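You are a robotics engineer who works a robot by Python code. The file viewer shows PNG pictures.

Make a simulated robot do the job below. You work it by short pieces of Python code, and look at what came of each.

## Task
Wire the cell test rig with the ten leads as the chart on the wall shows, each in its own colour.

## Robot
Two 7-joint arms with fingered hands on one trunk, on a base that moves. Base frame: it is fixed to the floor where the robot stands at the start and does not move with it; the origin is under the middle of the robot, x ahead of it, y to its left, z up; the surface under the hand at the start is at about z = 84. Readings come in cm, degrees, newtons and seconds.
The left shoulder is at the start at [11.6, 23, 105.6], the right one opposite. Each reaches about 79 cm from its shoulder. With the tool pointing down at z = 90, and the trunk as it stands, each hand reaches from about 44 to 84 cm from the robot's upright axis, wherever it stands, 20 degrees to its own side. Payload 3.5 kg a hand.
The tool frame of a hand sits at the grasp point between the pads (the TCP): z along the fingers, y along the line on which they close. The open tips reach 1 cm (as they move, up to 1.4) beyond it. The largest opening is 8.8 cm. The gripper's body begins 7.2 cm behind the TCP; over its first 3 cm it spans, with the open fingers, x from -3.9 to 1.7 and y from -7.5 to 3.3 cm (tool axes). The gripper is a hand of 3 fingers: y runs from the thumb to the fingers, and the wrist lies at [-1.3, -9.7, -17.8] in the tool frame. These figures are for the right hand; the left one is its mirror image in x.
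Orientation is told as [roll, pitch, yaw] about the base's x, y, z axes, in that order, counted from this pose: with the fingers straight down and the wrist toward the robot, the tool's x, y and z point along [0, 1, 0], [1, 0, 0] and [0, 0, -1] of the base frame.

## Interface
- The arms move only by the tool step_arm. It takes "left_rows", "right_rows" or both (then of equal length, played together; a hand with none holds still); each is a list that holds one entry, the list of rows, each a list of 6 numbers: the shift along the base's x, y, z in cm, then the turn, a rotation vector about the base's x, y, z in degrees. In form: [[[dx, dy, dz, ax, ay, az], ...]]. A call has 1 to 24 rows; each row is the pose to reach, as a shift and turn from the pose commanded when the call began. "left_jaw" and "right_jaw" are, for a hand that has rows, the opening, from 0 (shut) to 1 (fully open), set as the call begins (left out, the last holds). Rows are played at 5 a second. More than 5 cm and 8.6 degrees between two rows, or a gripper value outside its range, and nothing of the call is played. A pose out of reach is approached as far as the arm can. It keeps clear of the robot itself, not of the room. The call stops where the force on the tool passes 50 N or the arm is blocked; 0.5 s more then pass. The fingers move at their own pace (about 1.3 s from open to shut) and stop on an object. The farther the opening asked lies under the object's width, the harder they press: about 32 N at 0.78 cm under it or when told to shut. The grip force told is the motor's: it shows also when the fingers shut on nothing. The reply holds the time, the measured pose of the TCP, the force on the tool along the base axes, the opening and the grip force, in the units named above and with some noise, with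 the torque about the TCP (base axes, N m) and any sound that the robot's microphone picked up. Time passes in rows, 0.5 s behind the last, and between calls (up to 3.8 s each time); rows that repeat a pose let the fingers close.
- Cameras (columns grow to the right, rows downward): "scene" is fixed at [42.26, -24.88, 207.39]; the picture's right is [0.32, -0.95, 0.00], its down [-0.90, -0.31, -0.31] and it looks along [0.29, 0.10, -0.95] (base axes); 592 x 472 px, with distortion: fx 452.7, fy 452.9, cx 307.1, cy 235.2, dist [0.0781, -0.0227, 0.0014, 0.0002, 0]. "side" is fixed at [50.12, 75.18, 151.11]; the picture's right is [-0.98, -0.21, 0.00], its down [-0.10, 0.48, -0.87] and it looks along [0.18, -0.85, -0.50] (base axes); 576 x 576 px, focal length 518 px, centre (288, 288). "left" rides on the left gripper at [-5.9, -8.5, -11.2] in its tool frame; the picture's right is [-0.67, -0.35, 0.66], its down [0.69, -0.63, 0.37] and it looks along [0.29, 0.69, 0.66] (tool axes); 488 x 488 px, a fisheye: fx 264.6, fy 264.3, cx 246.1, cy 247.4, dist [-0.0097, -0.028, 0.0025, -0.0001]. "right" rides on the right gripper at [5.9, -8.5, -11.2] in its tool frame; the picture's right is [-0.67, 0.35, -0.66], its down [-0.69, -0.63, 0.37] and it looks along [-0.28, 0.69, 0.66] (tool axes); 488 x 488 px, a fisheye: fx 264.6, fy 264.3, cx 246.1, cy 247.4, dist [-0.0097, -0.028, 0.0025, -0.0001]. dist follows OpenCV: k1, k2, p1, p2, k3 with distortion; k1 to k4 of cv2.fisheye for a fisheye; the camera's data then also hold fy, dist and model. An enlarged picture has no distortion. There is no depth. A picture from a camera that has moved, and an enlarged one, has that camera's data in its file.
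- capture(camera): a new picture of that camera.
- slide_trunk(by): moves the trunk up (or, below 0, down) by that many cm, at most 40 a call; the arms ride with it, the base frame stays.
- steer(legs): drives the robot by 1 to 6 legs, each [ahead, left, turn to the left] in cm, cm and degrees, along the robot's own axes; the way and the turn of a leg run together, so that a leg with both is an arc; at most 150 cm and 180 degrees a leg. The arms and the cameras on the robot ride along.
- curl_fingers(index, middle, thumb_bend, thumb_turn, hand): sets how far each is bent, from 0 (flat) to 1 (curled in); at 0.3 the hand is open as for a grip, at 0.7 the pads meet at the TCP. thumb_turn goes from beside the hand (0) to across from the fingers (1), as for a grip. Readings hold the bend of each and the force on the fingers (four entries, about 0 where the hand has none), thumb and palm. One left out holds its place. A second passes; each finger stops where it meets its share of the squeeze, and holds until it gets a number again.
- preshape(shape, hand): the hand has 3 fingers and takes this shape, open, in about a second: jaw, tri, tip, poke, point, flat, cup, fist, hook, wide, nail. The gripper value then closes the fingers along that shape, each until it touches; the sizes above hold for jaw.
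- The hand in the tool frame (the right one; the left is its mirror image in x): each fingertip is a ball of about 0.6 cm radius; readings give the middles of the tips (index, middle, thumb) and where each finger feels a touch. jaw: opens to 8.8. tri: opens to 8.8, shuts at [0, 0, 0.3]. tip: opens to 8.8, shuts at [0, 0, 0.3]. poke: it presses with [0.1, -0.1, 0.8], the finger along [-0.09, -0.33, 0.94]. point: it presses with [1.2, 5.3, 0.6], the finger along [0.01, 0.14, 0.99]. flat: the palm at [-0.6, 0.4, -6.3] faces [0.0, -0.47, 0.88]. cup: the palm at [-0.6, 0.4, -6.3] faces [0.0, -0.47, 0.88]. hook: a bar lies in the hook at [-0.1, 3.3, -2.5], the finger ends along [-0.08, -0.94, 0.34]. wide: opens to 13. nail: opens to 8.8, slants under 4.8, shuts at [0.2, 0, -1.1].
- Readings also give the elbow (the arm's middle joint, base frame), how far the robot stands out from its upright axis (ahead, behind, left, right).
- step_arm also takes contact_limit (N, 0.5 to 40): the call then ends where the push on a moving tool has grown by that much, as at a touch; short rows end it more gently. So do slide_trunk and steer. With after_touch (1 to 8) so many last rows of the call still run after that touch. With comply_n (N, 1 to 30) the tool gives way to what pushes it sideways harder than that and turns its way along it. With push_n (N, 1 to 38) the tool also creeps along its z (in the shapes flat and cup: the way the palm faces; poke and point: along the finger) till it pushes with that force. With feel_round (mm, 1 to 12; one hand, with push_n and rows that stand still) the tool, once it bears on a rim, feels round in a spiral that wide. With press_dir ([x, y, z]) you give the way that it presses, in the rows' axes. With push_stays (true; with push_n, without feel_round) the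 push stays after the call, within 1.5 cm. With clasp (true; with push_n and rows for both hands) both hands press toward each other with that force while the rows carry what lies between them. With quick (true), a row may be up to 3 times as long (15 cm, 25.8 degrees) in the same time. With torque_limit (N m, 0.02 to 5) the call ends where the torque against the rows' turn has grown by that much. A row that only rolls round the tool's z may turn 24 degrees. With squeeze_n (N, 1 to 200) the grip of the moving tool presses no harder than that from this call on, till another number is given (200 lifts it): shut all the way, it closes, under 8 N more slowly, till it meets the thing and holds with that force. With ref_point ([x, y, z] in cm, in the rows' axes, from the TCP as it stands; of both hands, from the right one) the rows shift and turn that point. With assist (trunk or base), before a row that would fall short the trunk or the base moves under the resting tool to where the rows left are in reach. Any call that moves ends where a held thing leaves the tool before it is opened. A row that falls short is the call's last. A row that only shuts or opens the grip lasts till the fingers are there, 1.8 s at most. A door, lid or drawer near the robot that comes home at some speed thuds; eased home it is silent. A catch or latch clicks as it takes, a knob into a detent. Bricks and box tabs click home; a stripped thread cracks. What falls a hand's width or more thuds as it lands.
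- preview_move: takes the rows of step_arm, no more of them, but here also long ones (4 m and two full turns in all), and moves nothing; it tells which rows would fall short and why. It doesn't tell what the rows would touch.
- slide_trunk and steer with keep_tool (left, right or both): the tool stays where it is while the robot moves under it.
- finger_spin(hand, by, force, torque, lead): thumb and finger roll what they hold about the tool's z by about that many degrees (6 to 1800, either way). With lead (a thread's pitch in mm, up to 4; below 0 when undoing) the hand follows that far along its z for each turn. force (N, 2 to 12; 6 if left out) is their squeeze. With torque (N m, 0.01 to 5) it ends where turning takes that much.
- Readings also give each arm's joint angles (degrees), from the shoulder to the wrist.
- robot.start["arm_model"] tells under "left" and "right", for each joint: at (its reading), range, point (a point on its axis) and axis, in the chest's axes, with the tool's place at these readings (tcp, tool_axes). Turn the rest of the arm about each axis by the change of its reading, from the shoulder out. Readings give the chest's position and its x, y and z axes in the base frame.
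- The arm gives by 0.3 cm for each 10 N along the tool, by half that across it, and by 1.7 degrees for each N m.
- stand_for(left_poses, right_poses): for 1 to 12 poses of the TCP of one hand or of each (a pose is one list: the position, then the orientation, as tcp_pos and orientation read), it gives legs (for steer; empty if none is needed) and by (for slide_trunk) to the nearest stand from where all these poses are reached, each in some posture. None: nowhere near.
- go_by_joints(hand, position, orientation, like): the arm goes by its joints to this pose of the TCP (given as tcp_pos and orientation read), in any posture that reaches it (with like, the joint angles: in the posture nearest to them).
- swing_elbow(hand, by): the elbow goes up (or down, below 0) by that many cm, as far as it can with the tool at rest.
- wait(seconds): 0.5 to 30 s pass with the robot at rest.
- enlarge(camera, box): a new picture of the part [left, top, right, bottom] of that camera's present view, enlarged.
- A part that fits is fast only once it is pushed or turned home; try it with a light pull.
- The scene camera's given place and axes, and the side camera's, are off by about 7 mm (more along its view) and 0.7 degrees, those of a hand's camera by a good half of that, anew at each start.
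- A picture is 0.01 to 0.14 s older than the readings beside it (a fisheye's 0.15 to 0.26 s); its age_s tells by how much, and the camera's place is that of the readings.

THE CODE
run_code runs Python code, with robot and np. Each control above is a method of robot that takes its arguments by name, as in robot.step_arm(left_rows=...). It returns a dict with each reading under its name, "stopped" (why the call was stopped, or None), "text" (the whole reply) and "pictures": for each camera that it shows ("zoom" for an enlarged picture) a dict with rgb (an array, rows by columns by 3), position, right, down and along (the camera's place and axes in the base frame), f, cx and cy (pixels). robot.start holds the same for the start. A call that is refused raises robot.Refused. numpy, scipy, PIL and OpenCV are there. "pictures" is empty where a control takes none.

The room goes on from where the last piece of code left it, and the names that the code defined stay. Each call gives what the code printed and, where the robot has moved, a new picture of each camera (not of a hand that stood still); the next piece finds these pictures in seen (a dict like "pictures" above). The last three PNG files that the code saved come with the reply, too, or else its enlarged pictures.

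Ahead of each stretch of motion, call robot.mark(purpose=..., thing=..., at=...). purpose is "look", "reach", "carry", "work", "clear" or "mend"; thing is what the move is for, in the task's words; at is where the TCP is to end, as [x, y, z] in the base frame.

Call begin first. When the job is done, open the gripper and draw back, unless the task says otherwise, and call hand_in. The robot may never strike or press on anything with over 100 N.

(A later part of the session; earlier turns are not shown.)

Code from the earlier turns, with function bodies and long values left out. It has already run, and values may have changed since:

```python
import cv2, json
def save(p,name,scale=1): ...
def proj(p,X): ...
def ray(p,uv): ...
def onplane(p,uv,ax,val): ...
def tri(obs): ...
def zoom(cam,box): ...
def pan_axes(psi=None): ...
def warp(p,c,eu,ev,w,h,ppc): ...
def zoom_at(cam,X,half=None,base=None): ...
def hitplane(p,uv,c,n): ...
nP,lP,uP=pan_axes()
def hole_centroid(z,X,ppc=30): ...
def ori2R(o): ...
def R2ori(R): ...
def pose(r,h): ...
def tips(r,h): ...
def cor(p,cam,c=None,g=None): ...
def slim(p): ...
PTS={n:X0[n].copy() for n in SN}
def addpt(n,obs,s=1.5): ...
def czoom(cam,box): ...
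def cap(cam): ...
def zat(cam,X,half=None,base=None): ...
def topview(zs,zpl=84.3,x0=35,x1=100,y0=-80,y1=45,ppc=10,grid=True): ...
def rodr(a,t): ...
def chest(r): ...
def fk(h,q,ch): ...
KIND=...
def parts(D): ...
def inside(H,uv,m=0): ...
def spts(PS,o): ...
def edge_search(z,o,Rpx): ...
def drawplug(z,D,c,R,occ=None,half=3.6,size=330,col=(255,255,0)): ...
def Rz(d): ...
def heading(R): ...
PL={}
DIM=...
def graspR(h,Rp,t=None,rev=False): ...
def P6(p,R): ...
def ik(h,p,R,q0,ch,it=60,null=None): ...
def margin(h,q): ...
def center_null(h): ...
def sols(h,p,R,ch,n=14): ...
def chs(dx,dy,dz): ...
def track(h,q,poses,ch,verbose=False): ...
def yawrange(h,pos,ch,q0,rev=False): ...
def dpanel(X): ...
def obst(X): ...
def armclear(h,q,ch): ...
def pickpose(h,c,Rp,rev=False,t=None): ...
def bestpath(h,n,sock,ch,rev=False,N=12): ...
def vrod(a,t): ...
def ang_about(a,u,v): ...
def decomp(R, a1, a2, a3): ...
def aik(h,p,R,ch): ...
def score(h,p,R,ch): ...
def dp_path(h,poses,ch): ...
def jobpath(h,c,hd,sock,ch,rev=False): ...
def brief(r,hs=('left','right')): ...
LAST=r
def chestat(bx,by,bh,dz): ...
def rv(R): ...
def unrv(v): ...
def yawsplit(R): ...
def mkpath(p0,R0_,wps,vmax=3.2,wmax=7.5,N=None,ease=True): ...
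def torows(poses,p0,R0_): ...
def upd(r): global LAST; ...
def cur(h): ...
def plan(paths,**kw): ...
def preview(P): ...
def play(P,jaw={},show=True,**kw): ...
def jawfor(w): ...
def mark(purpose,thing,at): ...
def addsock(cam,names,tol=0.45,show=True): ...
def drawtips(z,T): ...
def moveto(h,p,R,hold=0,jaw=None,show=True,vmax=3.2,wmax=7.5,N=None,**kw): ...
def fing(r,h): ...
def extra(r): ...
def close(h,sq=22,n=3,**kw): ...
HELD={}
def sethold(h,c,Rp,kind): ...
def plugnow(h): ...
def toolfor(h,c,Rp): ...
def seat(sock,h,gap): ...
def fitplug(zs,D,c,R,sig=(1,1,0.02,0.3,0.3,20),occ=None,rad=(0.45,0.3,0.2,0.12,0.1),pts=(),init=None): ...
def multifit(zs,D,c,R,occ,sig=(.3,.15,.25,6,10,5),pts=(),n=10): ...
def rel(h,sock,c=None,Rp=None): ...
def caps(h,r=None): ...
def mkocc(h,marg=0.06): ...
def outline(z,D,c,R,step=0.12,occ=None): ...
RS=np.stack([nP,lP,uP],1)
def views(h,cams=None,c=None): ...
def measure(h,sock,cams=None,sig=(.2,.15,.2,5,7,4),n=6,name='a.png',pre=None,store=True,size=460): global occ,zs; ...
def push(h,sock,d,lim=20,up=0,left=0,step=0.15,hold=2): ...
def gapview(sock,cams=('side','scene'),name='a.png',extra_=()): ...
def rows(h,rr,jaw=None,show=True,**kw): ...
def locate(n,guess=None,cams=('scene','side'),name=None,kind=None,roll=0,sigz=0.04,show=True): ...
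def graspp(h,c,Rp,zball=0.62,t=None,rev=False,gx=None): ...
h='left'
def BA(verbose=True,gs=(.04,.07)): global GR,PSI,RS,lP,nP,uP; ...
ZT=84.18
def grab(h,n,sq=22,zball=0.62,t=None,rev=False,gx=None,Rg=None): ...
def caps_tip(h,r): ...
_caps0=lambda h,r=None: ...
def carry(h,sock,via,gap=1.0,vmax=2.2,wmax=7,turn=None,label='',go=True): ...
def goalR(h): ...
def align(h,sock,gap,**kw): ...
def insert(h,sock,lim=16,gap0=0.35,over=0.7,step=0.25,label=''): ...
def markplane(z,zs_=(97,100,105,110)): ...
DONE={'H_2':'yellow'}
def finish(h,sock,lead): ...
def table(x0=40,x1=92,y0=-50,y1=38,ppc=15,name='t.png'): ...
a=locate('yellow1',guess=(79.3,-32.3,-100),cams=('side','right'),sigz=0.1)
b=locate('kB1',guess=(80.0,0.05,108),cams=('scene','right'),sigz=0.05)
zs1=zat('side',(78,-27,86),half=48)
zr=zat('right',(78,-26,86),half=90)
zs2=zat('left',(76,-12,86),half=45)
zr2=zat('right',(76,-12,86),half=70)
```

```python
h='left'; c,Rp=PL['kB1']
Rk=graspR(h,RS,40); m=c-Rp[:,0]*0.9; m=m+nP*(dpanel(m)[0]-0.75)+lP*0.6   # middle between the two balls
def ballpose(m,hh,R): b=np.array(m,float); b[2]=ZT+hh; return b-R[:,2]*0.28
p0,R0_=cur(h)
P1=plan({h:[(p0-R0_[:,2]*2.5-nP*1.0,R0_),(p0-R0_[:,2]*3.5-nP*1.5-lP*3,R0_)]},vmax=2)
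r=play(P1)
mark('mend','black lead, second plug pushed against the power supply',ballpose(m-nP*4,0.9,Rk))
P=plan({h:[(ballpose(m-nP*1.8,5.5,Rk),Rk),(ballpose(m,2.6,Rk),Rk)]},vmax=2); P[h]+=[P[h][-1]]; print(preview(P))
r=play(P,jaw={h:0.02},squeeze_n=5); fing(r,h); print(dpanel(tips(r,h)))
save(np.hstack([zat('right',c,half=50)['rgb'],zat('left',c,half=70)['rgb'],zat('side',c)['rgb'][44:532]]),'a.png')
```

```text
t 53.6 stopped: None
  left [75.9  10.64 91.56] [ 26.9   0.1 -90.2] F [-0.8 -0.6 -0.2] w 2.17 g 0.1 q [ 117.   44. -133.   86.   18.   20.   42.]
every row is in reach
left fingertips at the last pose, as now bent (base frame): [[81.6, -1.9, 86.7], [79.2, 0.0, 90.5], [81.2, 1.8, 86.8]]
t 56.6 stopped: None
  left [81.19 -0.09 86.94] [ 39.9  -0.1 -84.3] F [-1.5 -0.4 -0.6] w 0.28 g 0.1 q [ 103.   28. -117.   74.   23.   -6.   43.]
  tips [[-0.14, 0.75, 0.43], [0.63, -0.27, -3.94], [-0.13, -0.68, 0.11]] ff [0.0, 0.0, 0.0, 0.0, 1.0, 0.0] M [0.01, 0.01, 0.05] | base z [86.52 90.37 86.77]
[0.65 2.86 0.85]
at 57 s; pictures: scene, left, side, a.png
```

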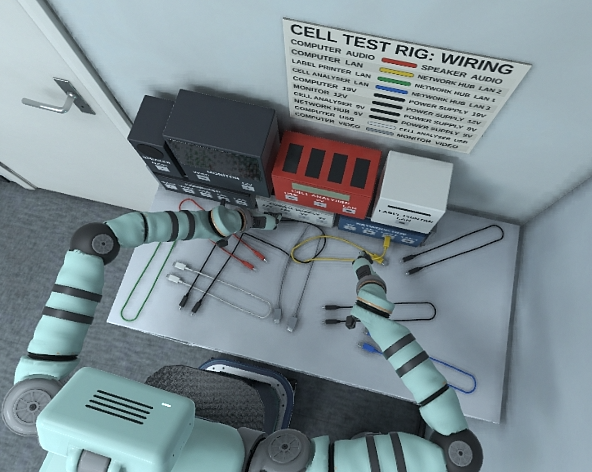

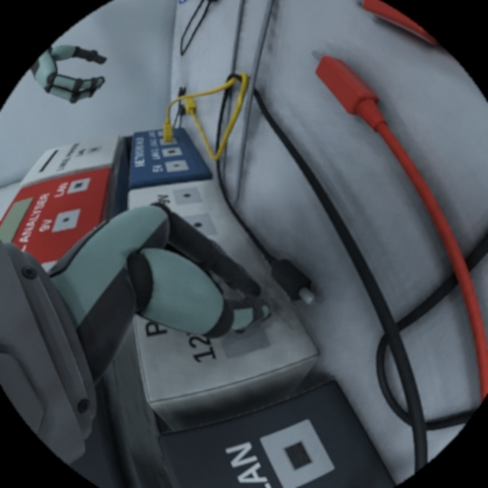

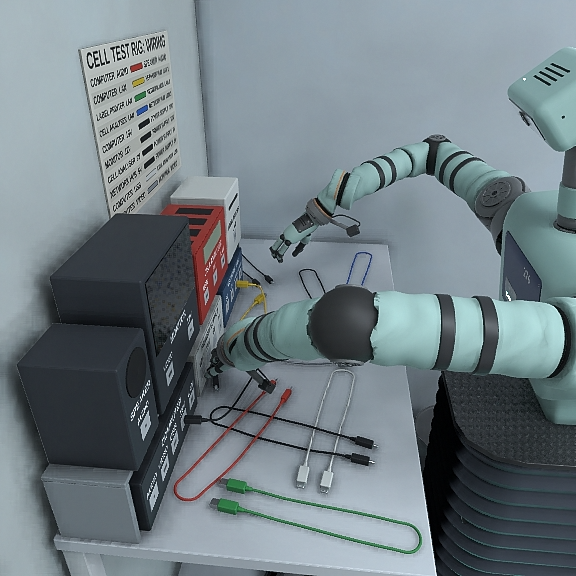

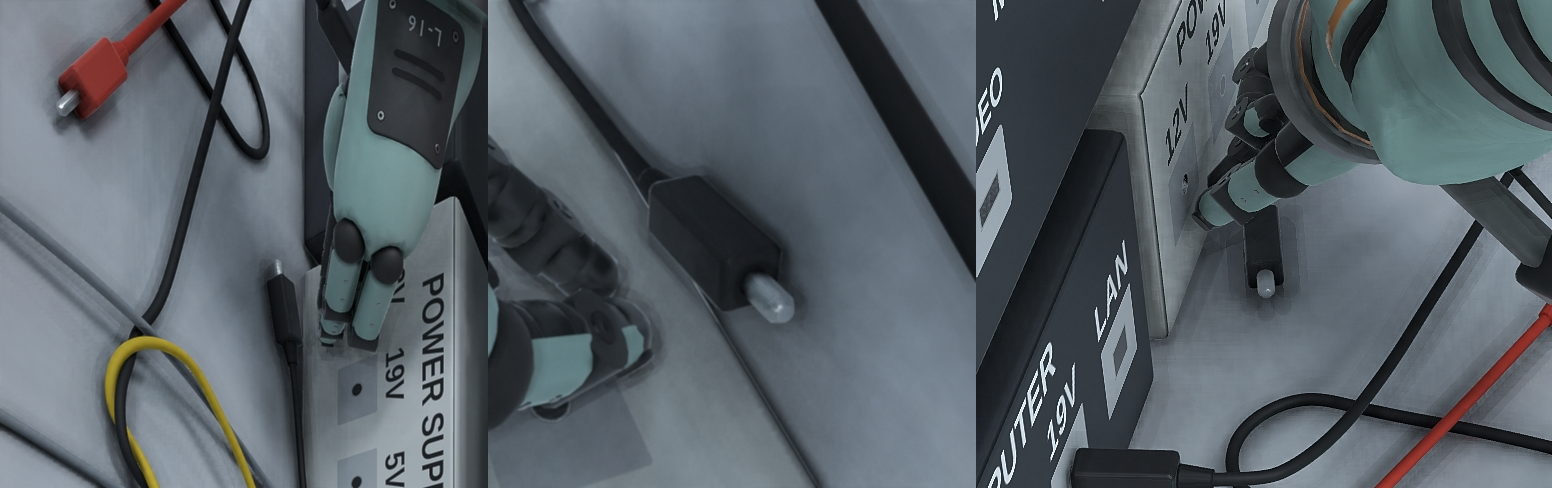

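```python
p0,R0_=cur(h); z_of=lambda hh: ZT+hh+0.28*np.cos(np.radians(40))+0.03
def at(dd,hh,dl=0): p=p0-nP*dd+lP*dl; p[2]=z_of(hh); return (p,R0_)
ps=[at(0.1,2.1,-.1),at(0.15,1.65,-.15),at(0.3,1.45,-.15),at(0.7,1.3,-.15),at(1.3,1.1,-.15),at(2.0,0.95,-.15),at(2.7,0.9,-.15),at(3.3,0.9,-.15),at(3.8,0.9,-.15),at(4.0,0.9,-.15),at(4.0,0.9,-.15)]
r=play({h:ps},contact_limit=7); fing(r,h); extra(r)
save(np.hstack([zat('right',c-nP*3,half=50)['rgb'],zat('left',c-nP*3,half=70)['rgb'],zat('side',c-nP*3)['rgb'][44:532]]),'a.png')
```

```text
t 59.1 stopped: stopped in row 9 (left hand): the force on the tool changed by as much as was asked; the commanded pose now lies on the row's line, as far along as the tool got
  left [78.64 -0.6  85.45] [ 40.   -0.2 -84.4] F [-0.3 -0.1 -1.2] w 0.0 g 0.1 q [ 100.   30. -113.   80.   22.  -14.   43.]
  tips [[-0.14, 0.75, 0.43], [0.63, -0.27, -3.94], [-0.03, -0.83, 0.26]] ff [0.1, 0.0, 0.0, 0.0, 0.0, 0.1] M [-0.01, -0.01, 0.02] | base z [85.03 88.87 85.23]
  > stopped in row 9 (left hand): the force on the tool changed by as much as was asked; the commanded pose now lies on the row's line, as far along as the tool got
at 59 s; pictures: scene, left, side, a.png
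```

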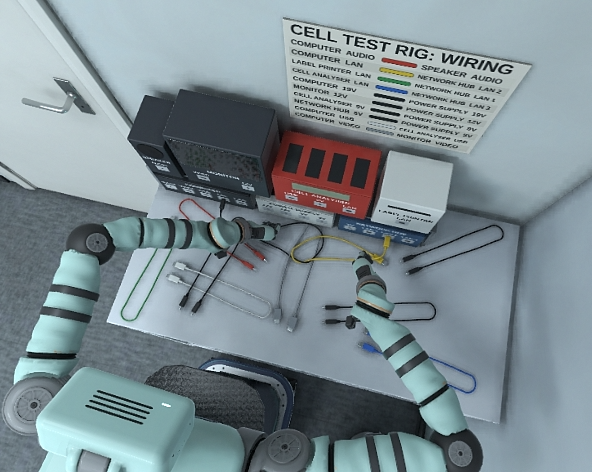

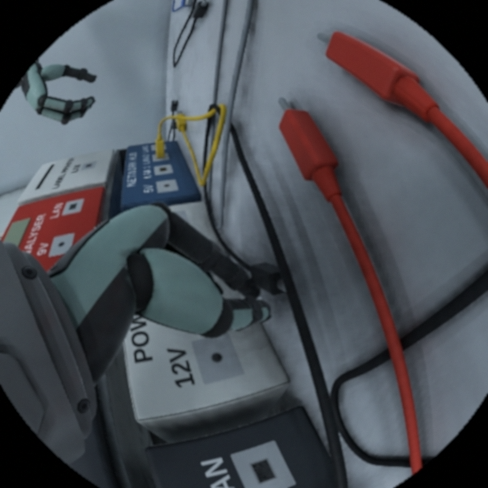

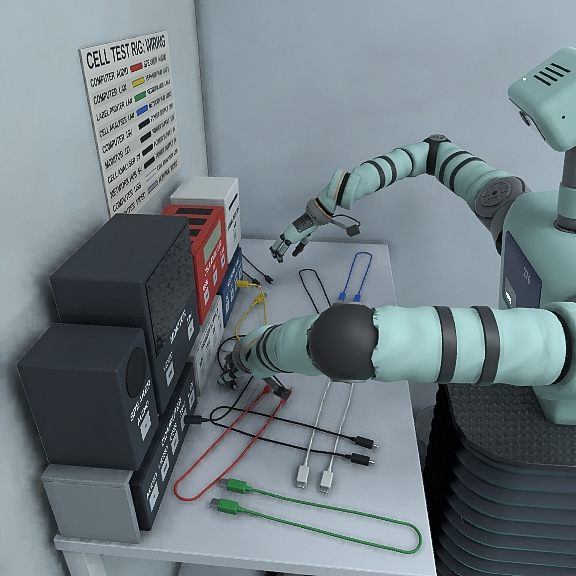

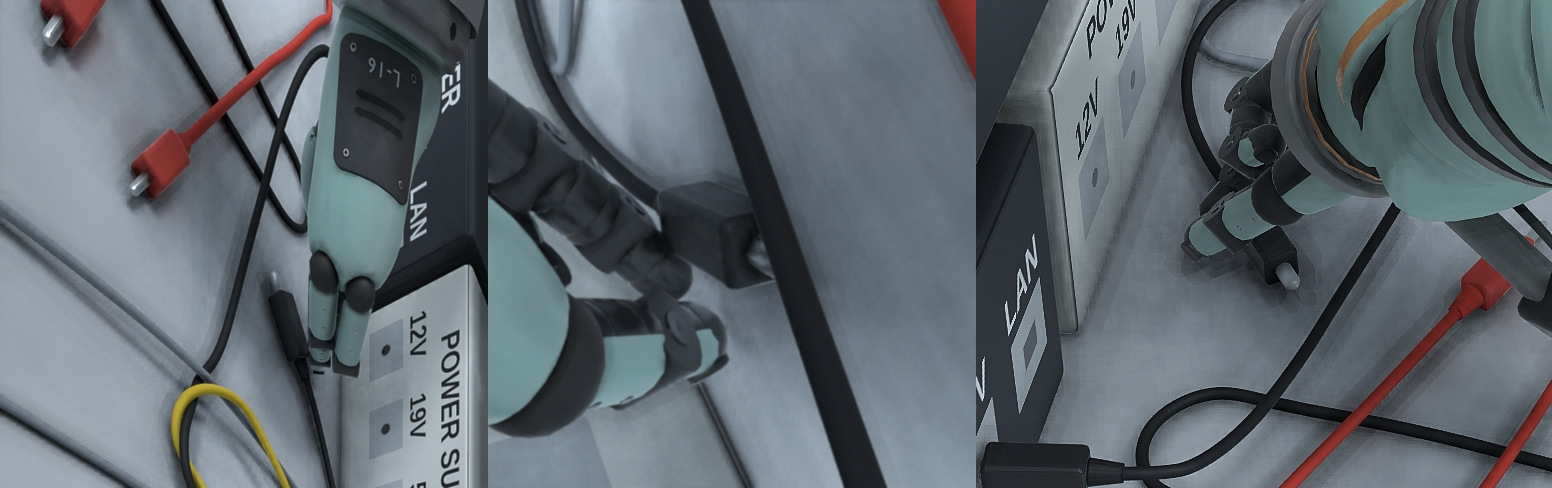

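```python
a=locate('kB1',guess=(77.2,-0.4,128),cams=('side','right','left'),sigz=0.05); save(a,'b.png')
def handpts(h,p,R,w=2.4):
    m=1 if h=='right' else -1; yt=w/2+0.6
    Q=np.array([[0,yt,.3,.75],[.2,yt+.7,-1.2,.8],[.45,yt+1.5,-3.1,.85],[.8,2.2,-7,1.0],[-1.5,2.4,-7.2,1.0],[-1.3,2.9,-2.4,.95],[0,-yt,.3,.8],[0,-yt-.8,-1.4,.9],[0,-yt-1.6,-4,1.1],[-.3,1.3,-8,2.1],[-1.3,-4.9,-11.4,3.5],[-1.3,-9.7,-17.8,5.5],[6.3,-8.8,-12.3,2.0]])
    return p+(Q[:,:3]*[m,1,1])@R.T,Q[:,3]
def handclear(h,p,R,w=2.4):
    X,r_=handpts(h,p,R,w); t,d=obst(X); return (d-r_).round(1)
c,Rp=PL['kB1']
for hd in (100,110,120,130):
    pg,Rg=graspp(h,c,Rz(hd)); print(hd,handclear(h,pg,Rg), {k:v[:3] for k,v in jobpath(h,c,hd,'P_19',chest(LAST)).items()})
```

```text
kB1 [77.03 -0.64 84.71] [  1.83  -0.19 129.77] 0.51 d panel [5.02]
100 [ 2.4  1.6  0.7  1.5  1.4  1.1  6.   6.6  7.1  1.3  6.   8.6 10.9] {'lA-': (17, 100, 88)}
110 [2.4 1.5 0.4 0.7 1.  1.1 5.9 6.3 6.6 0.6 5.  6.9 8.6] {}
120 [ 2.5  1.4  0.1  0.1  0.7  1.2  5.7  6.   6.  -0.   3.9  4.9  6. ] {}
130 [ 2.6  1.4  0.  -0.5  0.4  1.3  5.5  5.6  5.3 -0.6  2.7  2.9  3.5] {}
at 59 s; pictures: b.png
```

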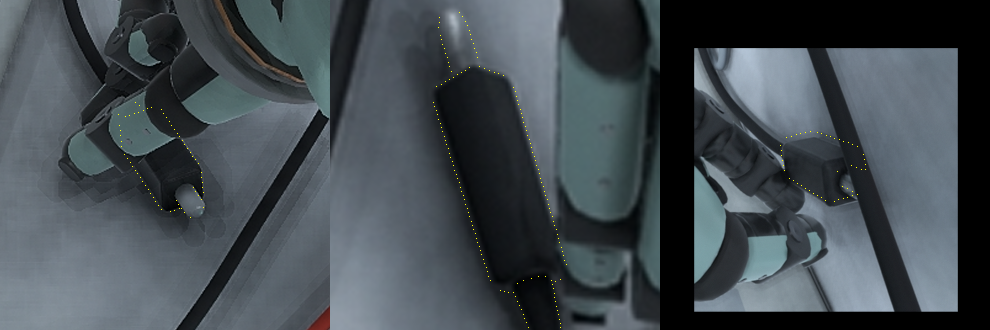

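```python
pg,Rg=graspp(h,c,Rz(106),t=27); p0,R0_=cur(h)
y0,t0_=yawsplit(R0_)
P=plan({h:[(p0+[-0.2,0,2.8],R0_),(pg+[-1.5,0.5,5.5],graspR(h,Rz(55),32)),(pg+[0,0,3.0],Rg)]},vmax=1.8,wmax=7.5); P[h]+=[P[h][-1]]
print(len(P[h]),min(handclear(h,p,R,2.9).min() for p,R in P[h])); txt=preview({h:P[h]+[(pg,Rg)]}); print(txt)
if txt.startswith('every'):
    mark('reach','black lead, second plug',pg)
    r=play(P,jaw={h:jawfor(2.9)},squeeze_n=200); fing(r,h)
    save(locate('kB1',cams=('left','side','right'),sigz=0.05),'a.png')
```

```text
19 0.3
every row is in reach
left fingertips at the last pose, as now bent (base frame): [[77.9, -0.8, 84.7], [77.3, -2.3, 88.9], [76.4, -1.2, 84.7]]
t 63.4 stopped: None
  left [77.25 -1.04 87.97] [27.1  0.2 16.1] F [0.6 0.4 0. ] w 2.52 g 0.1 q [ 105.   -4. -112.   38.  107.  -94.   99.]
  tips [[0.01, 2.14, 0.39], [0.63, -0.27, -3.94], [0.04, -2.06, 0.31]] ff [0.0, 0.0, 0.0, 0.0, 0.1, 0.0] M [0.02, 0.03, -0.02] | base z [87.62 91.77 87.72]
kB1 [76.99 -0.58 84.76] [  2.63   0.49 130.  ] 0.63 d panel [5.05]
at 63 s; pictures: scene, left, side, a.png
```

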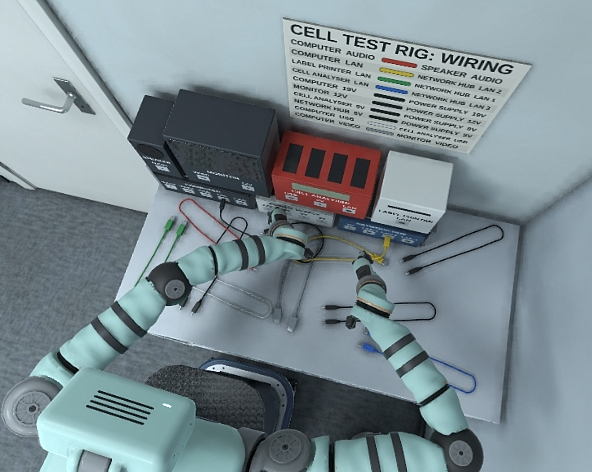

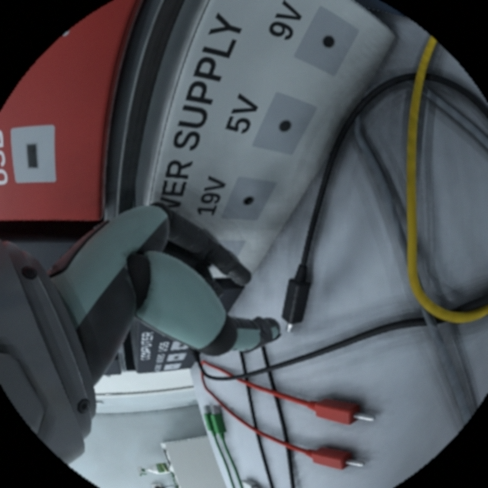

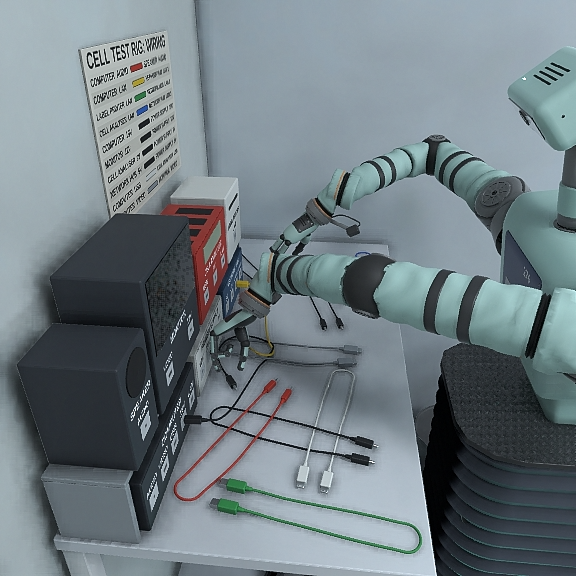

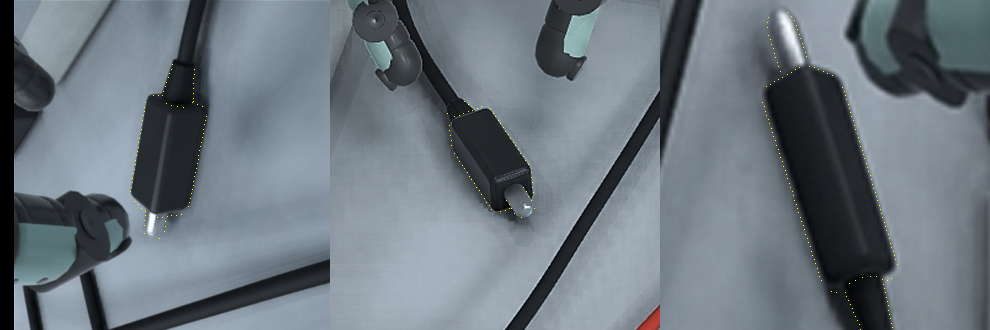

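```python
def grab(h,n,zball=0.66,t=None,rev=False,gx=0.45,hd=None,sq=200):
    c,Rp=PL[n]; a=Rz(heading(Rp))[:,0]; hd=heading(Rp) if hd is None else hd; kind=KIND[n[:-1]]
    ball=c-a*gx; pg,Rg=graspp(h,ball,Rz(hd),zball,t,rev,0)
    r=moveto(h,pg,Rg,vmax=1.2,wmax=4,contact_limit=4,show=False); brief(r,[h]); fing(r,h)
    r=close(h,sq,n=3); c=ball+Rz(hd)[:,0]*gx; c[2]=ZT+DIM[kind]['h']/2
    sethold(h,c,Rz(hd),kind); return r
r=grab(h,'kB1',t=27,hd=106)
g1=np.hstack([drawplug(z,DIM['dc'],*plugnow(h),size=330) for z in views(h,['left','side','right'])]); save(g1,'b.png')
if r['left_gripper_width']>0.45:
    p0=cur(h)[0]
    carry(h,'P_19',[(p0+[-0.5,0,2.6],0.03),((76.2,-3,89.2),0.6)],gap=0.9,label='black lead to POWER SUPPLY 19V')
    measure(h,'P_19',cams=['left','side','scene','right'],size=380,sig=(.3,.2,.2,8,8,8),n=8);
```

```text
t 65.8 stopped: None
  left [77.32 -1.   85.3 ] [27.1 -0.4 16. ] F [ 0.4 -0.6  0.3] w 2.52 g 0.0 q [  98.   -6. -103.   33.   94.  -96.   99.]
  tips [[0.01, 2.14, 0.39], [0.63, -0.27, -3.94], [0.04, -2.06, 0.31]] ff [0.1, 0.0, 0.1, 0.0, 0.0, 0.0] M [-0.02, 0.03, -0.01] | base z [84.97 89.09 85.03]
t 68.0 stopped: stopped in row 3 (left hand): the held thing left the tool; the commanded pose is now the measured one
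  left [77.32 -0.98 85.31] [27.2 -0.3 16.1] F [ 1.2  0.3 -0.4] w 0.49 g 31.3 q [  98.   -6. -103.   33.   94.  -96.   99.]
  tips [[-0.67, -2.33, -1.22], [0.64, 0.13, -4.61], [0.1, 1.21, -0.88]] ff [0.1, 0.1, 0.0, 0.0, 0.1, 0.0] M [0.03, 0.0, -0.03] | base z [86.08 89.7  86.14]
  > stopped in row 3 (left hand): the held thing left the tool; the commanded pose is now the measured one
20 every row is in reach
t 73.6 stopped: None
  left [78.7  -4.24 88.69] [ 26.8  -0.4 -84.1] F [-0.9  0.4  0. ] w 0.0 g 31.7 q [ 96.  27. -96.  70. 103. -27. -30.]
  tips [[-0.63, -1.97, -0.9], [0.78, 0.31, -4.28], [0.18, 1.52, -0.82]] ff [0.0, 0.1, 0.0, 0.0, 0.0, 0.0] M [0.0, 0.04, 0.01] | base z [89.2  92.86 89.51]
   fits [(np.float64(0.24), [-0.69, 0.38, 0.17, 6.18, 1.99, 1.23]), (np.float64(0.23), [0.28, 0.24, 0.25, 0.3, -1.88, -2.66]), (np.float64(0.23), [0.24, 0.13, 0.4, -2.99, 2.08, -0.67])]
  tip to P_19 (in,left,up) [-1.45  0.45  0.06] plug roll/pitch(down+)/yaw [6.12 2.32 1.4 ]
at 74 s; pictures: scene, left, side, b.png, a.png
```

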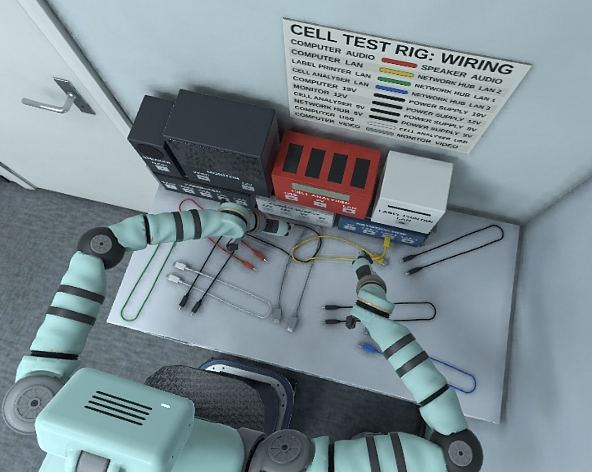

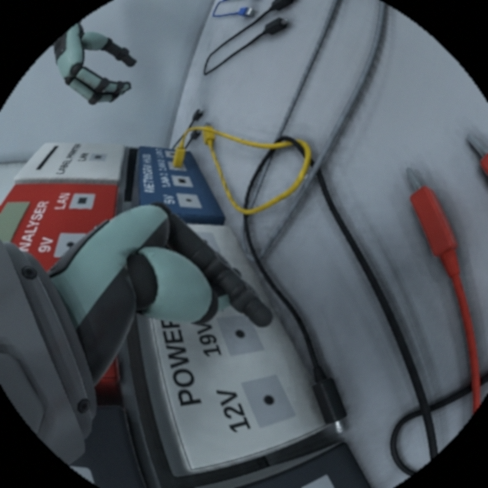

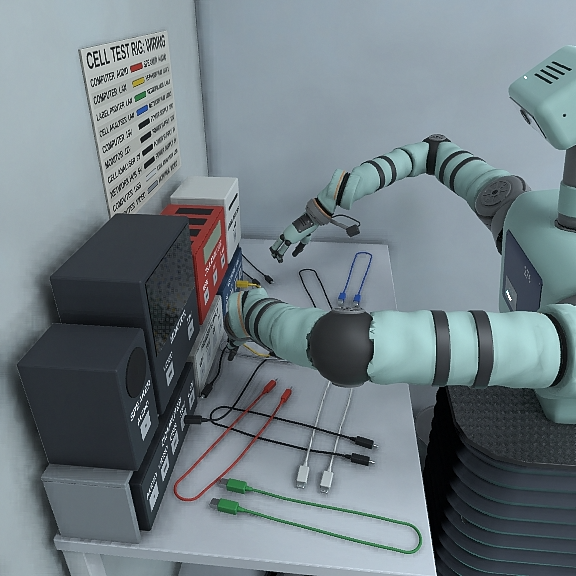

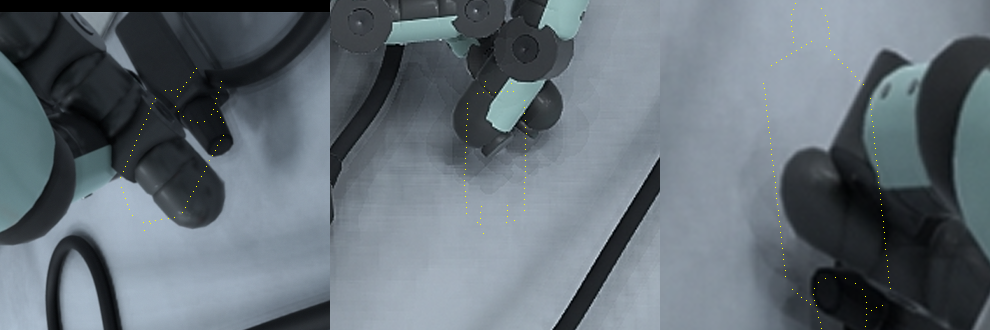

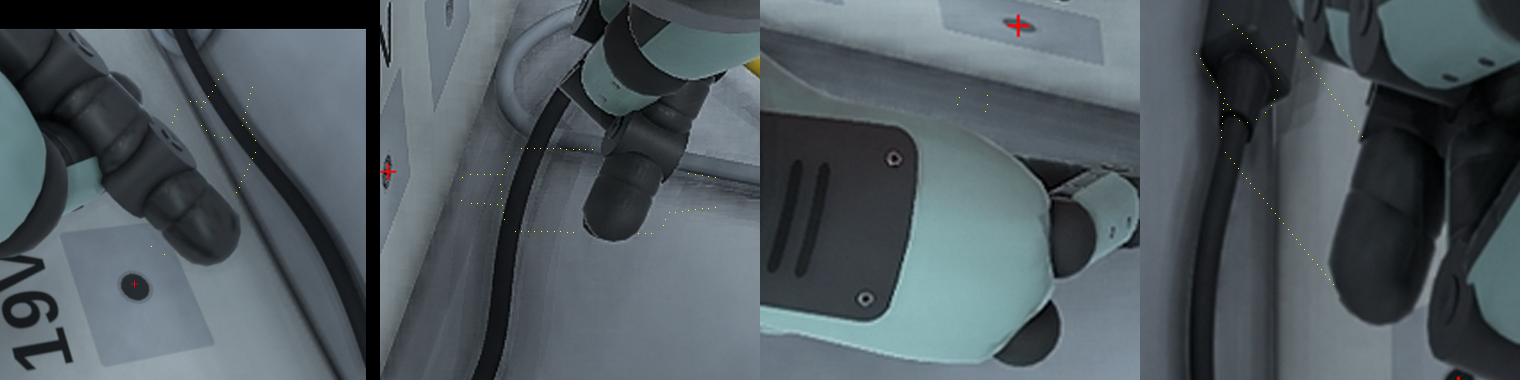

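```python
table(x0=62,x1=88,y0=-38,y1=20,ppc=24)
X=onplane(cor(seen['left'],'left'),[(327,395),(338,425)],2,84.8); print(X)
a=locate('kB1',guess=(X[0][0],X[0][1],np.degrees(np.arctan2(*(X[1]-X[0])[[1,0]]))),cams=('left','side','right'),sigz=0.05); save(a,'a.png')
```

```text
[[80.78  2.45 84.8 ]
 [81.02  4.71 84.8 ]]
kB1 [80.83  2.88 84.74] [-0.17  0.07 83.8 ] 0.63 d panel [0.88]
at 74 s; pictures: t.png, a.png
```

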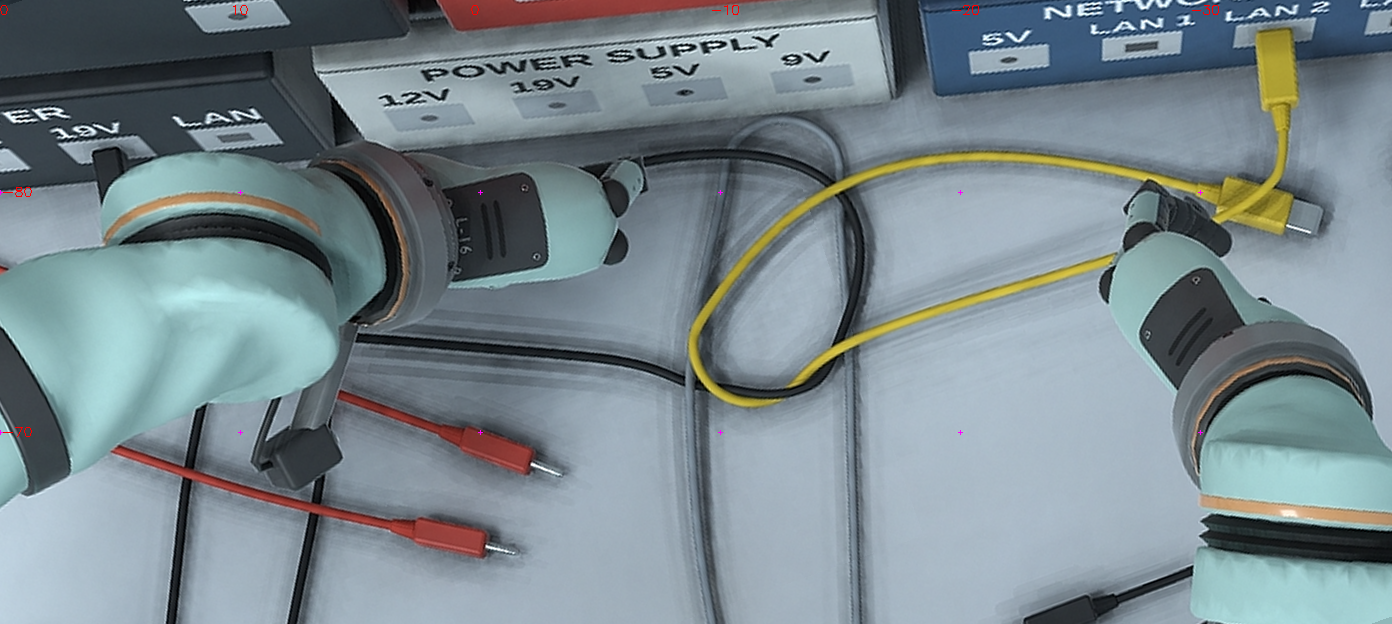

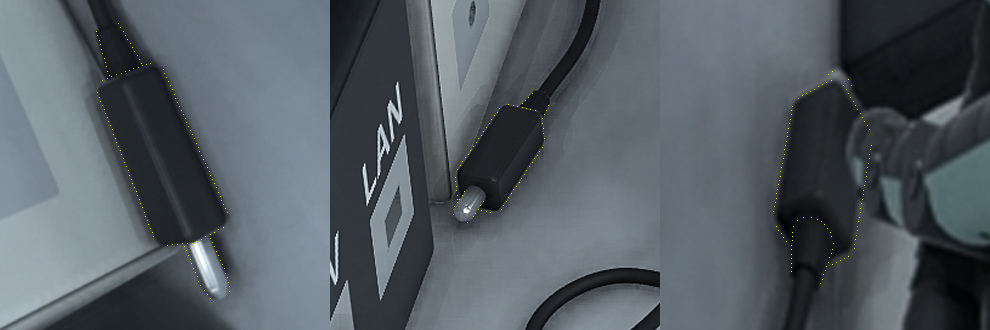

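```python
zl=zat('left',(80.5,-3,84.5),half=130); zs_=zat('side',(80.5,-3,84.5)); zr=zat('right',(80.5,-3,84.5),half=55)
def gridon(z,hh=0.35,ds=(0,1,2,3),ys=range(-12,6,2)):
    im=z['rgb'].copy()
    for y in ys:
        for d in ds:
            X=PTS['P_12']+lP*(y-1.3)-nP*d; X[2]=ZT+hh; u,v=proj(z,X)[0]
            cv2.circle(im,(int(round(u)),int(round(v))),2,(255,255,0) if d else (255,0,0),-1)
            if d==3: cv2.putText(im,str(y),(int(u)+3,int(v)),0,0.4,(255,255,0),1)
    return im
save(np.hstack([gridon(zl),gridon(zs_)[44:532],gridon(zr)]),'a.png')
```

```text
at 74 s; pictures: a.png
```

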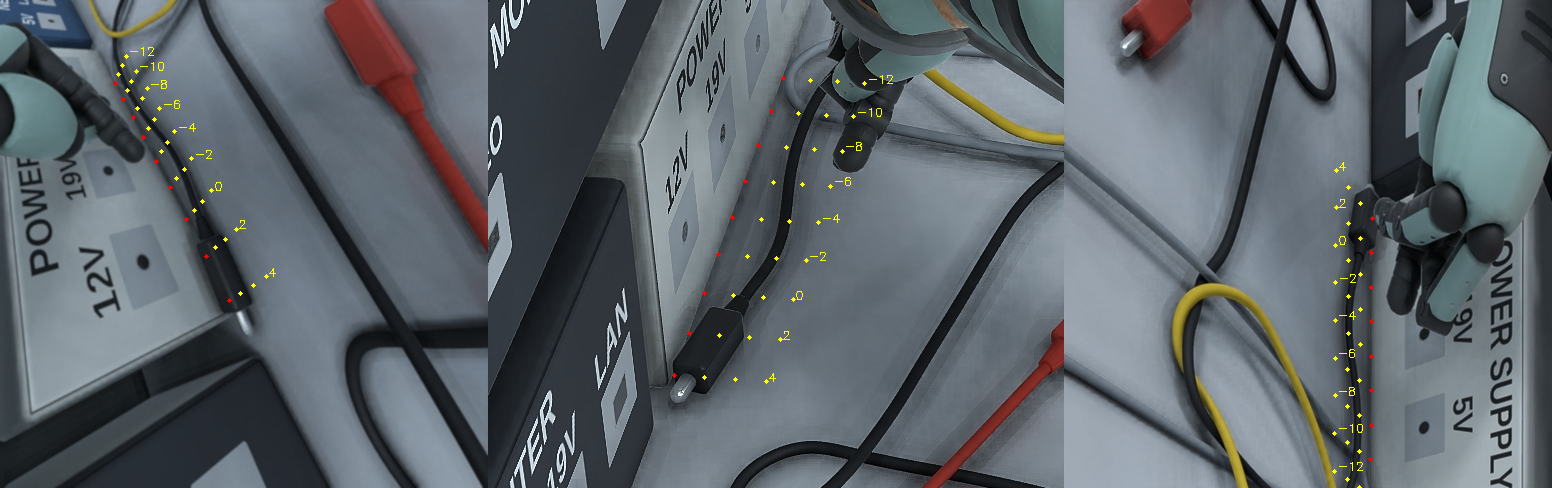

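```python
def panpt(y,d,z): X=PTS['P_12']+lP*(y-1.3)-nP*d; X[2]=z; return X
Rk=graspR(h,RS,40); bp=lambda y,d,hh:(panpt(y,d,ZT+hh)-Rk[:,2]*0.3,Rk)
mark('mend','black lead, second plug, after it slipped',bp(-3.4,6.2,0.7)[0])
P=plan({h:[bp(-3.0,1.5,2.8)]},vmax=1.0,wmax=4); P[h]+=[P[h][-1]]*2
r=play(P,jaw={h:0.12},squeeze_n=12); fing(r,h)
T=np.array(r['left_fingertips'])
if T[0,1]>0.5 and T[2,1]<-0.5:
    ps=mkpath(*cur(h),[bp(-2.9,1.02,1.6),bp(-2.9,1.02,0.72)],vmax=0.5,ease=False)+mkpath(*bp(-2.9,1.02,0.72),[bp(-3.4,6.2,0.72)],vmax=0.5,ease=False)
    r=play({h:ps+[ps[-1]]},contact_limit=9); fing(r,h); extra(r); print(dpanel(tips(r,h)))
    save(np.hstack([zat('right',(78,0,85),half=50)['rgb'],zat('left',(78,0,85),half=90)['rgb'],zat('side',(78,0,85))['rgb'][44:532]]),'a.png')
```

```text
t 75.3 stopped: None
  left [80.55 -3.32 87.1 ] [ 40.1   0.2 -84.4] F [ 0.2 -0.4 -0.6] w 0.96 g 0.0 q [ 94.  27. -99.  73.  60. -19.  -1.]
  tips [[-0.09, 1.16, 0.42], [0.79, -0.37, -3.88], [0.03, -1.21, 0.24]] ff [0.1, 0.0, 0.0, 0.0, 0.0, 0.0] M [-0.03, 0.01, -0.02] | base z [86.72 90.58 86.94]
t 79.0 stopped: None
  left [75.85 -3.76 85.21] [ 40.1   0.2 -84.4] F [-0.4 -0.7  0.5] w 0.96 g 0.1 q [ 84.  30. -89.  85.  46. -32.  10.]
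  tips [[-0.09, 1.16, 0.42], [0.79, -0.37, -3.88], [0.03, -1.21, 0.24]] ff [0.0, 0.1, 0.0, 0.1, 0.1, 0.0] M [-0.02, 0.01, 0.01] | base z [84.83 88.69 85.05]
[6.3  8.39 6.32]
at 79 s; pictures: scene, left, side, a.png
```

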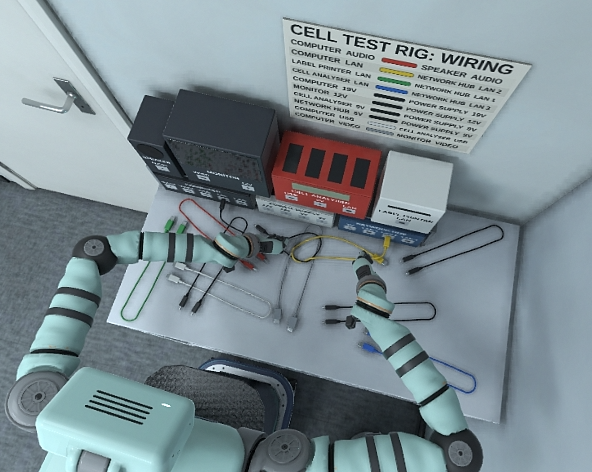

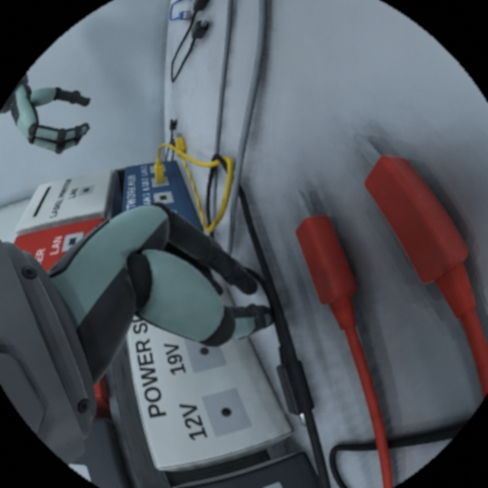

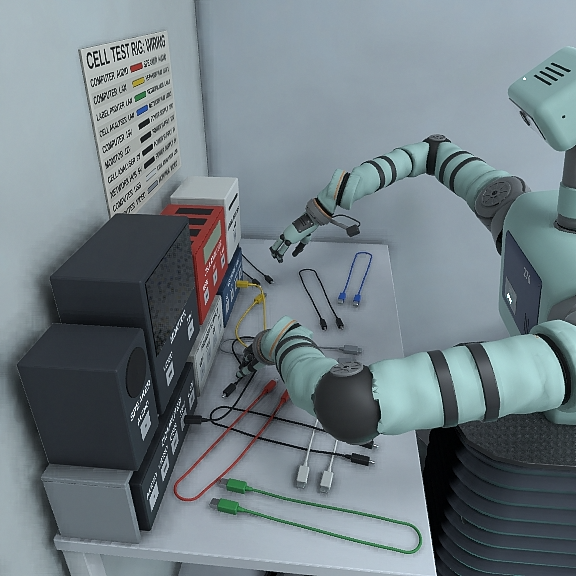

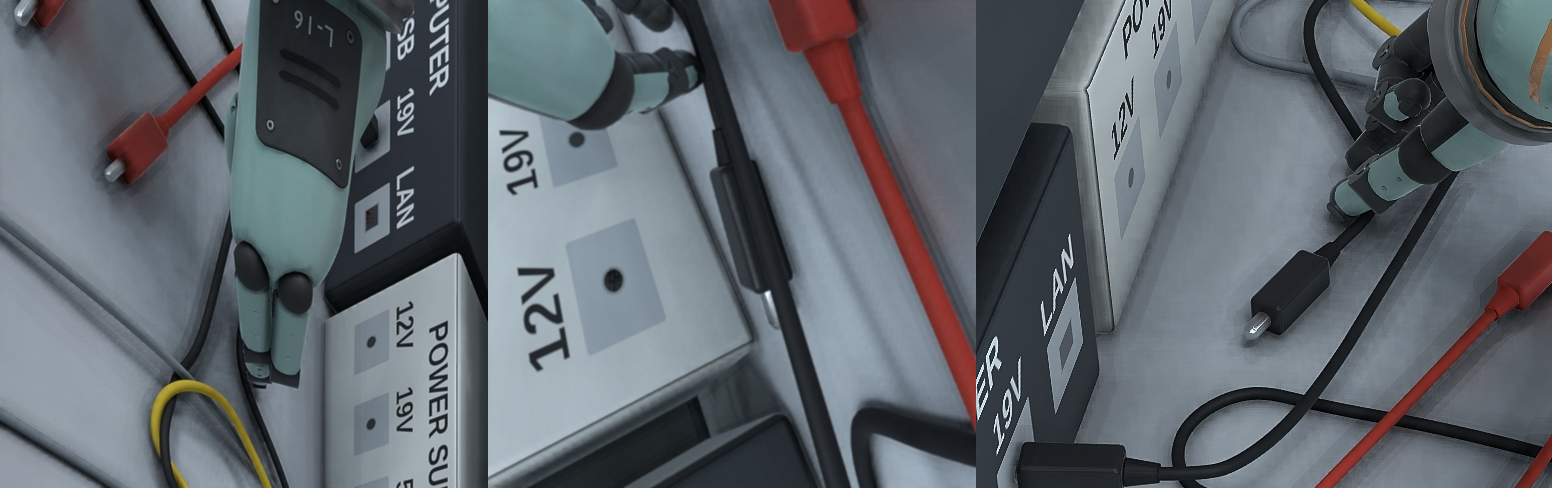

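```python
X=onplane(zat('side',(78,0,85)),[(1288-976,295+44),(1256-976,330+44)],2,84.8); print(X)
a=locate('kB1',guess=(X[0][0],X[0][1],np.degrees(np.arctan2(*(X[1]-X[0])[[1,0]]))),cams=('side','left'),sigz=0.05); save(a,'b.png')
c,Rp=PL['kB1']; pg,Rg=graspp(h,c,Rp); p0,R0_=cur(h)
P=plan({h:[(p0+[0.5,0,2.6],R0_),(pg+[-0.5,-1,4.5],graspR(h,Rz(50),33)),(pg+[0,0,3.0],Rg)]},vmax=1.8,wmax=7.5); P[h]+=[P[h][-1]]
print(len(P[h]),min(handclear(h,p,R,2.6).min() for p,R in P[h]+[(pg,Rg)])); txt=preview({h:P[h]+[(pg,Rg)]}); print(txt)
if txt.startswith('every'):
    mark('reach','black lead, second plug',pg)
    r=play(P,jaw={h:jawfor(2.5)}); fing(r,h)
    save(locate('kB1',cams=('left','side','right'),sigz=0.05),'a.png')
```

```text
[[76.6   2.03 84.8 ]
 [77.1   3.82 84.8 ]]
kB1 [76.56  1.86 84.85] [ 1.28 -2.52 73.92] 0.6 d panel [5.23]
14 1.8
every row is in reach
left fingertips at the last pose, as now bent (base frame): [[77.6, 1.0, 84.6], [75.8, 0.0, 88.8], [75.3, 1.6, 84.8]]
t 82.1 stopped: None
  left [76.5   1.2  87.94] [ 30.   -0.1 -15.9] F [ 0.5  0.4 -0.2] w 2.3 g 0.2 q [  85.   18.  -77.   76.   62. -100.   81.]
  tips [[-0.08, 1.72, 0.47], [0.79, -0.37, -3.88], [-0.01, -1.88, 0.23]] ff [0.0, 0.0, 0.0, 0.0, 0.1, 0.1] M [0.01, 0.0, 0.02] | base z [87.5  91.69 87.73]
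kB1 [76.48  2.3  84.73] [-0.72 -0.52 94.99] 0.52 d panel [5.27]
at 82 s; pictures: scene, left, side, b.png, a.png
```

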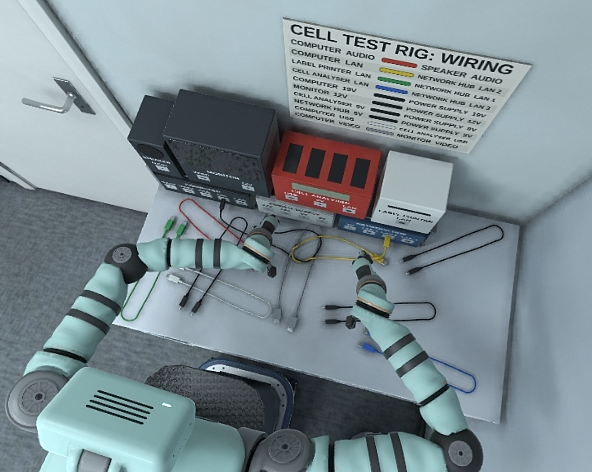

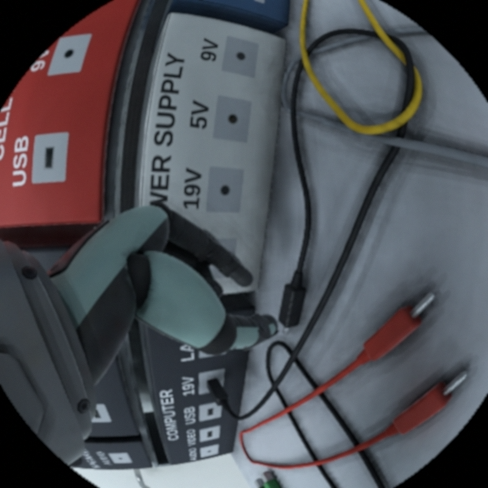

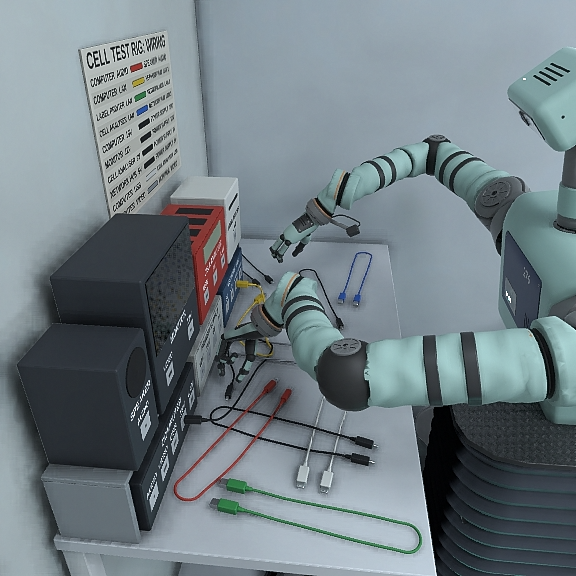

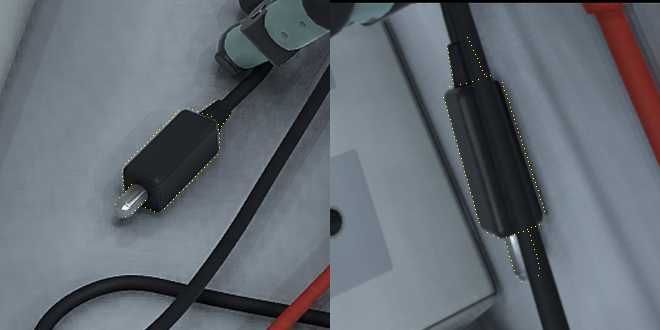

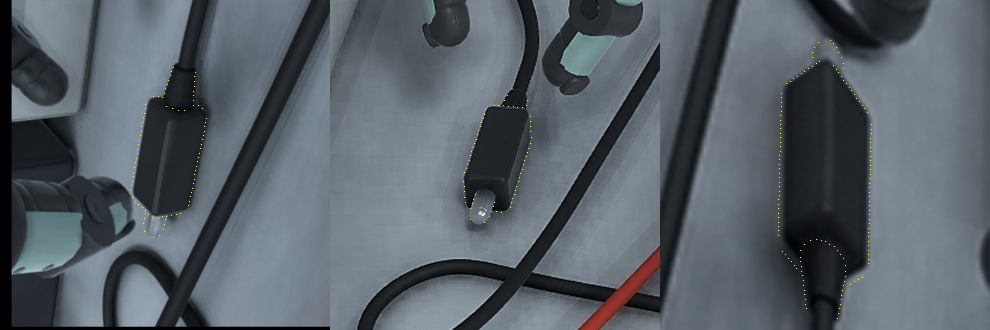

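```python
def holding(h):
    r=LAST; T=np.array(r[h+'_fingertips']); ff=r[h+'_finger forces']; w=DIM[HELD[h]['kind']]['w']
    ok=ff[0]>2 and ff[4]>2 and abs((T[0,1]-T[2,1])-(w+0.72))<0.4
    print('  holding:',ok,'span',round(T[0,1]-T[2,1],2),'skew x,z',(T[0]-T[2])[[0,2]]); return ok
def grab(h,n,zball=0.62,t=None,rev=False,gx=0.45,hd=None,sq=12,via=None):
    c,Rp=PL[n]; a=Rz(heading(Rp))[:,0]; hd=heading(Rp) if hd is None else hd; kind=KIND[n[:-1]]
    ball=c-a*gx; pg,Rg=graspp(h,ball,Rz(hd),zball,t,rev,0); p0,R0_=cur(h)
    w=[(pg+[0,0,1.6],Rg),(pg,Rg)] if (p0[2]-pg[2]>2.2 and via is None) else (via or [])+[(pg,Rg)]
    P=plan({h:w},vmax=1.0,wmax=6); P[h]+=[P[h][-1]]
    r=play(P,contact_limit=4,show=False); brief(r,[h]); fing(r,h); e=pg-cur(h)[0]; print('  off by',e)
    if np.linalg.norm(e)>0.16 and not r['stopped']:
        r=moveto(h,pg,Rg,N=2,hold=1,contact_limit=4,show=False); print('  corrected, off by',pg-cur(h)[0],r['stopped'])
    if np.linalg.norm(pg-cur(h)[0])>0.3: print('NOT THERE'); return False
    r=close(h,sq,n=2); c=ball+Rz(hd)[:,0]*gx; c[2]=ZT+DIM[kind]['h']/2
    sethold(h,c,Rz(hd),kind); return holding(h) and not r['stopped']
ok=grab(h,'kB1')
save(np.hstack([drawplug(z,DIM['dc'],*plugnow(h),size=400) for z in views(h,['left','side','right'])]),'b.png')
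```

```text
t 84.3 stopped: None
  left [76.42  1.62 85.06] [30.2 -0.1  4.8] F [ 0.8 -1.   0.2] w 2.3 g 0.0 q [  84.    7.  -77.   57.   67. -110.   96.]
  tips [[-0.08, 1.72, 0.47], [0.79, -0.37, -3.88], [-0.01, -1.88, 0.23]] ff [0.2, 0.0, 0.1, 0.0, 0.0, 0.1] M [0.0, 0.0, 0.0] | base z [84.62 88.81 84.85]
  off by [ 0.11  0.09 -0.02]
t 86.0 stopped: None
  left [76.42  1.62 85.07] [30.2  0.   4.8] F [-0.3  0.6 -0.2] w 0.74 g 5.2 q [  84.    7.  -77.   57.   67. -110.   96.]
  tips [[-0.1, 0.75, 0.39], [0.82, -0.2, -4.48], [0.02, -1.19, 0.16]] ff [5.6, 0.0, 0.1, 0.0, 5.1, 0.1] M [0.01, -0.03, -0.01] | base z [84.68 89.35 84.94]
  holding: True span 1.94 skew x,z [-0.12  0.23]
at 86 s; pictures: scene, left, side, b.png
```

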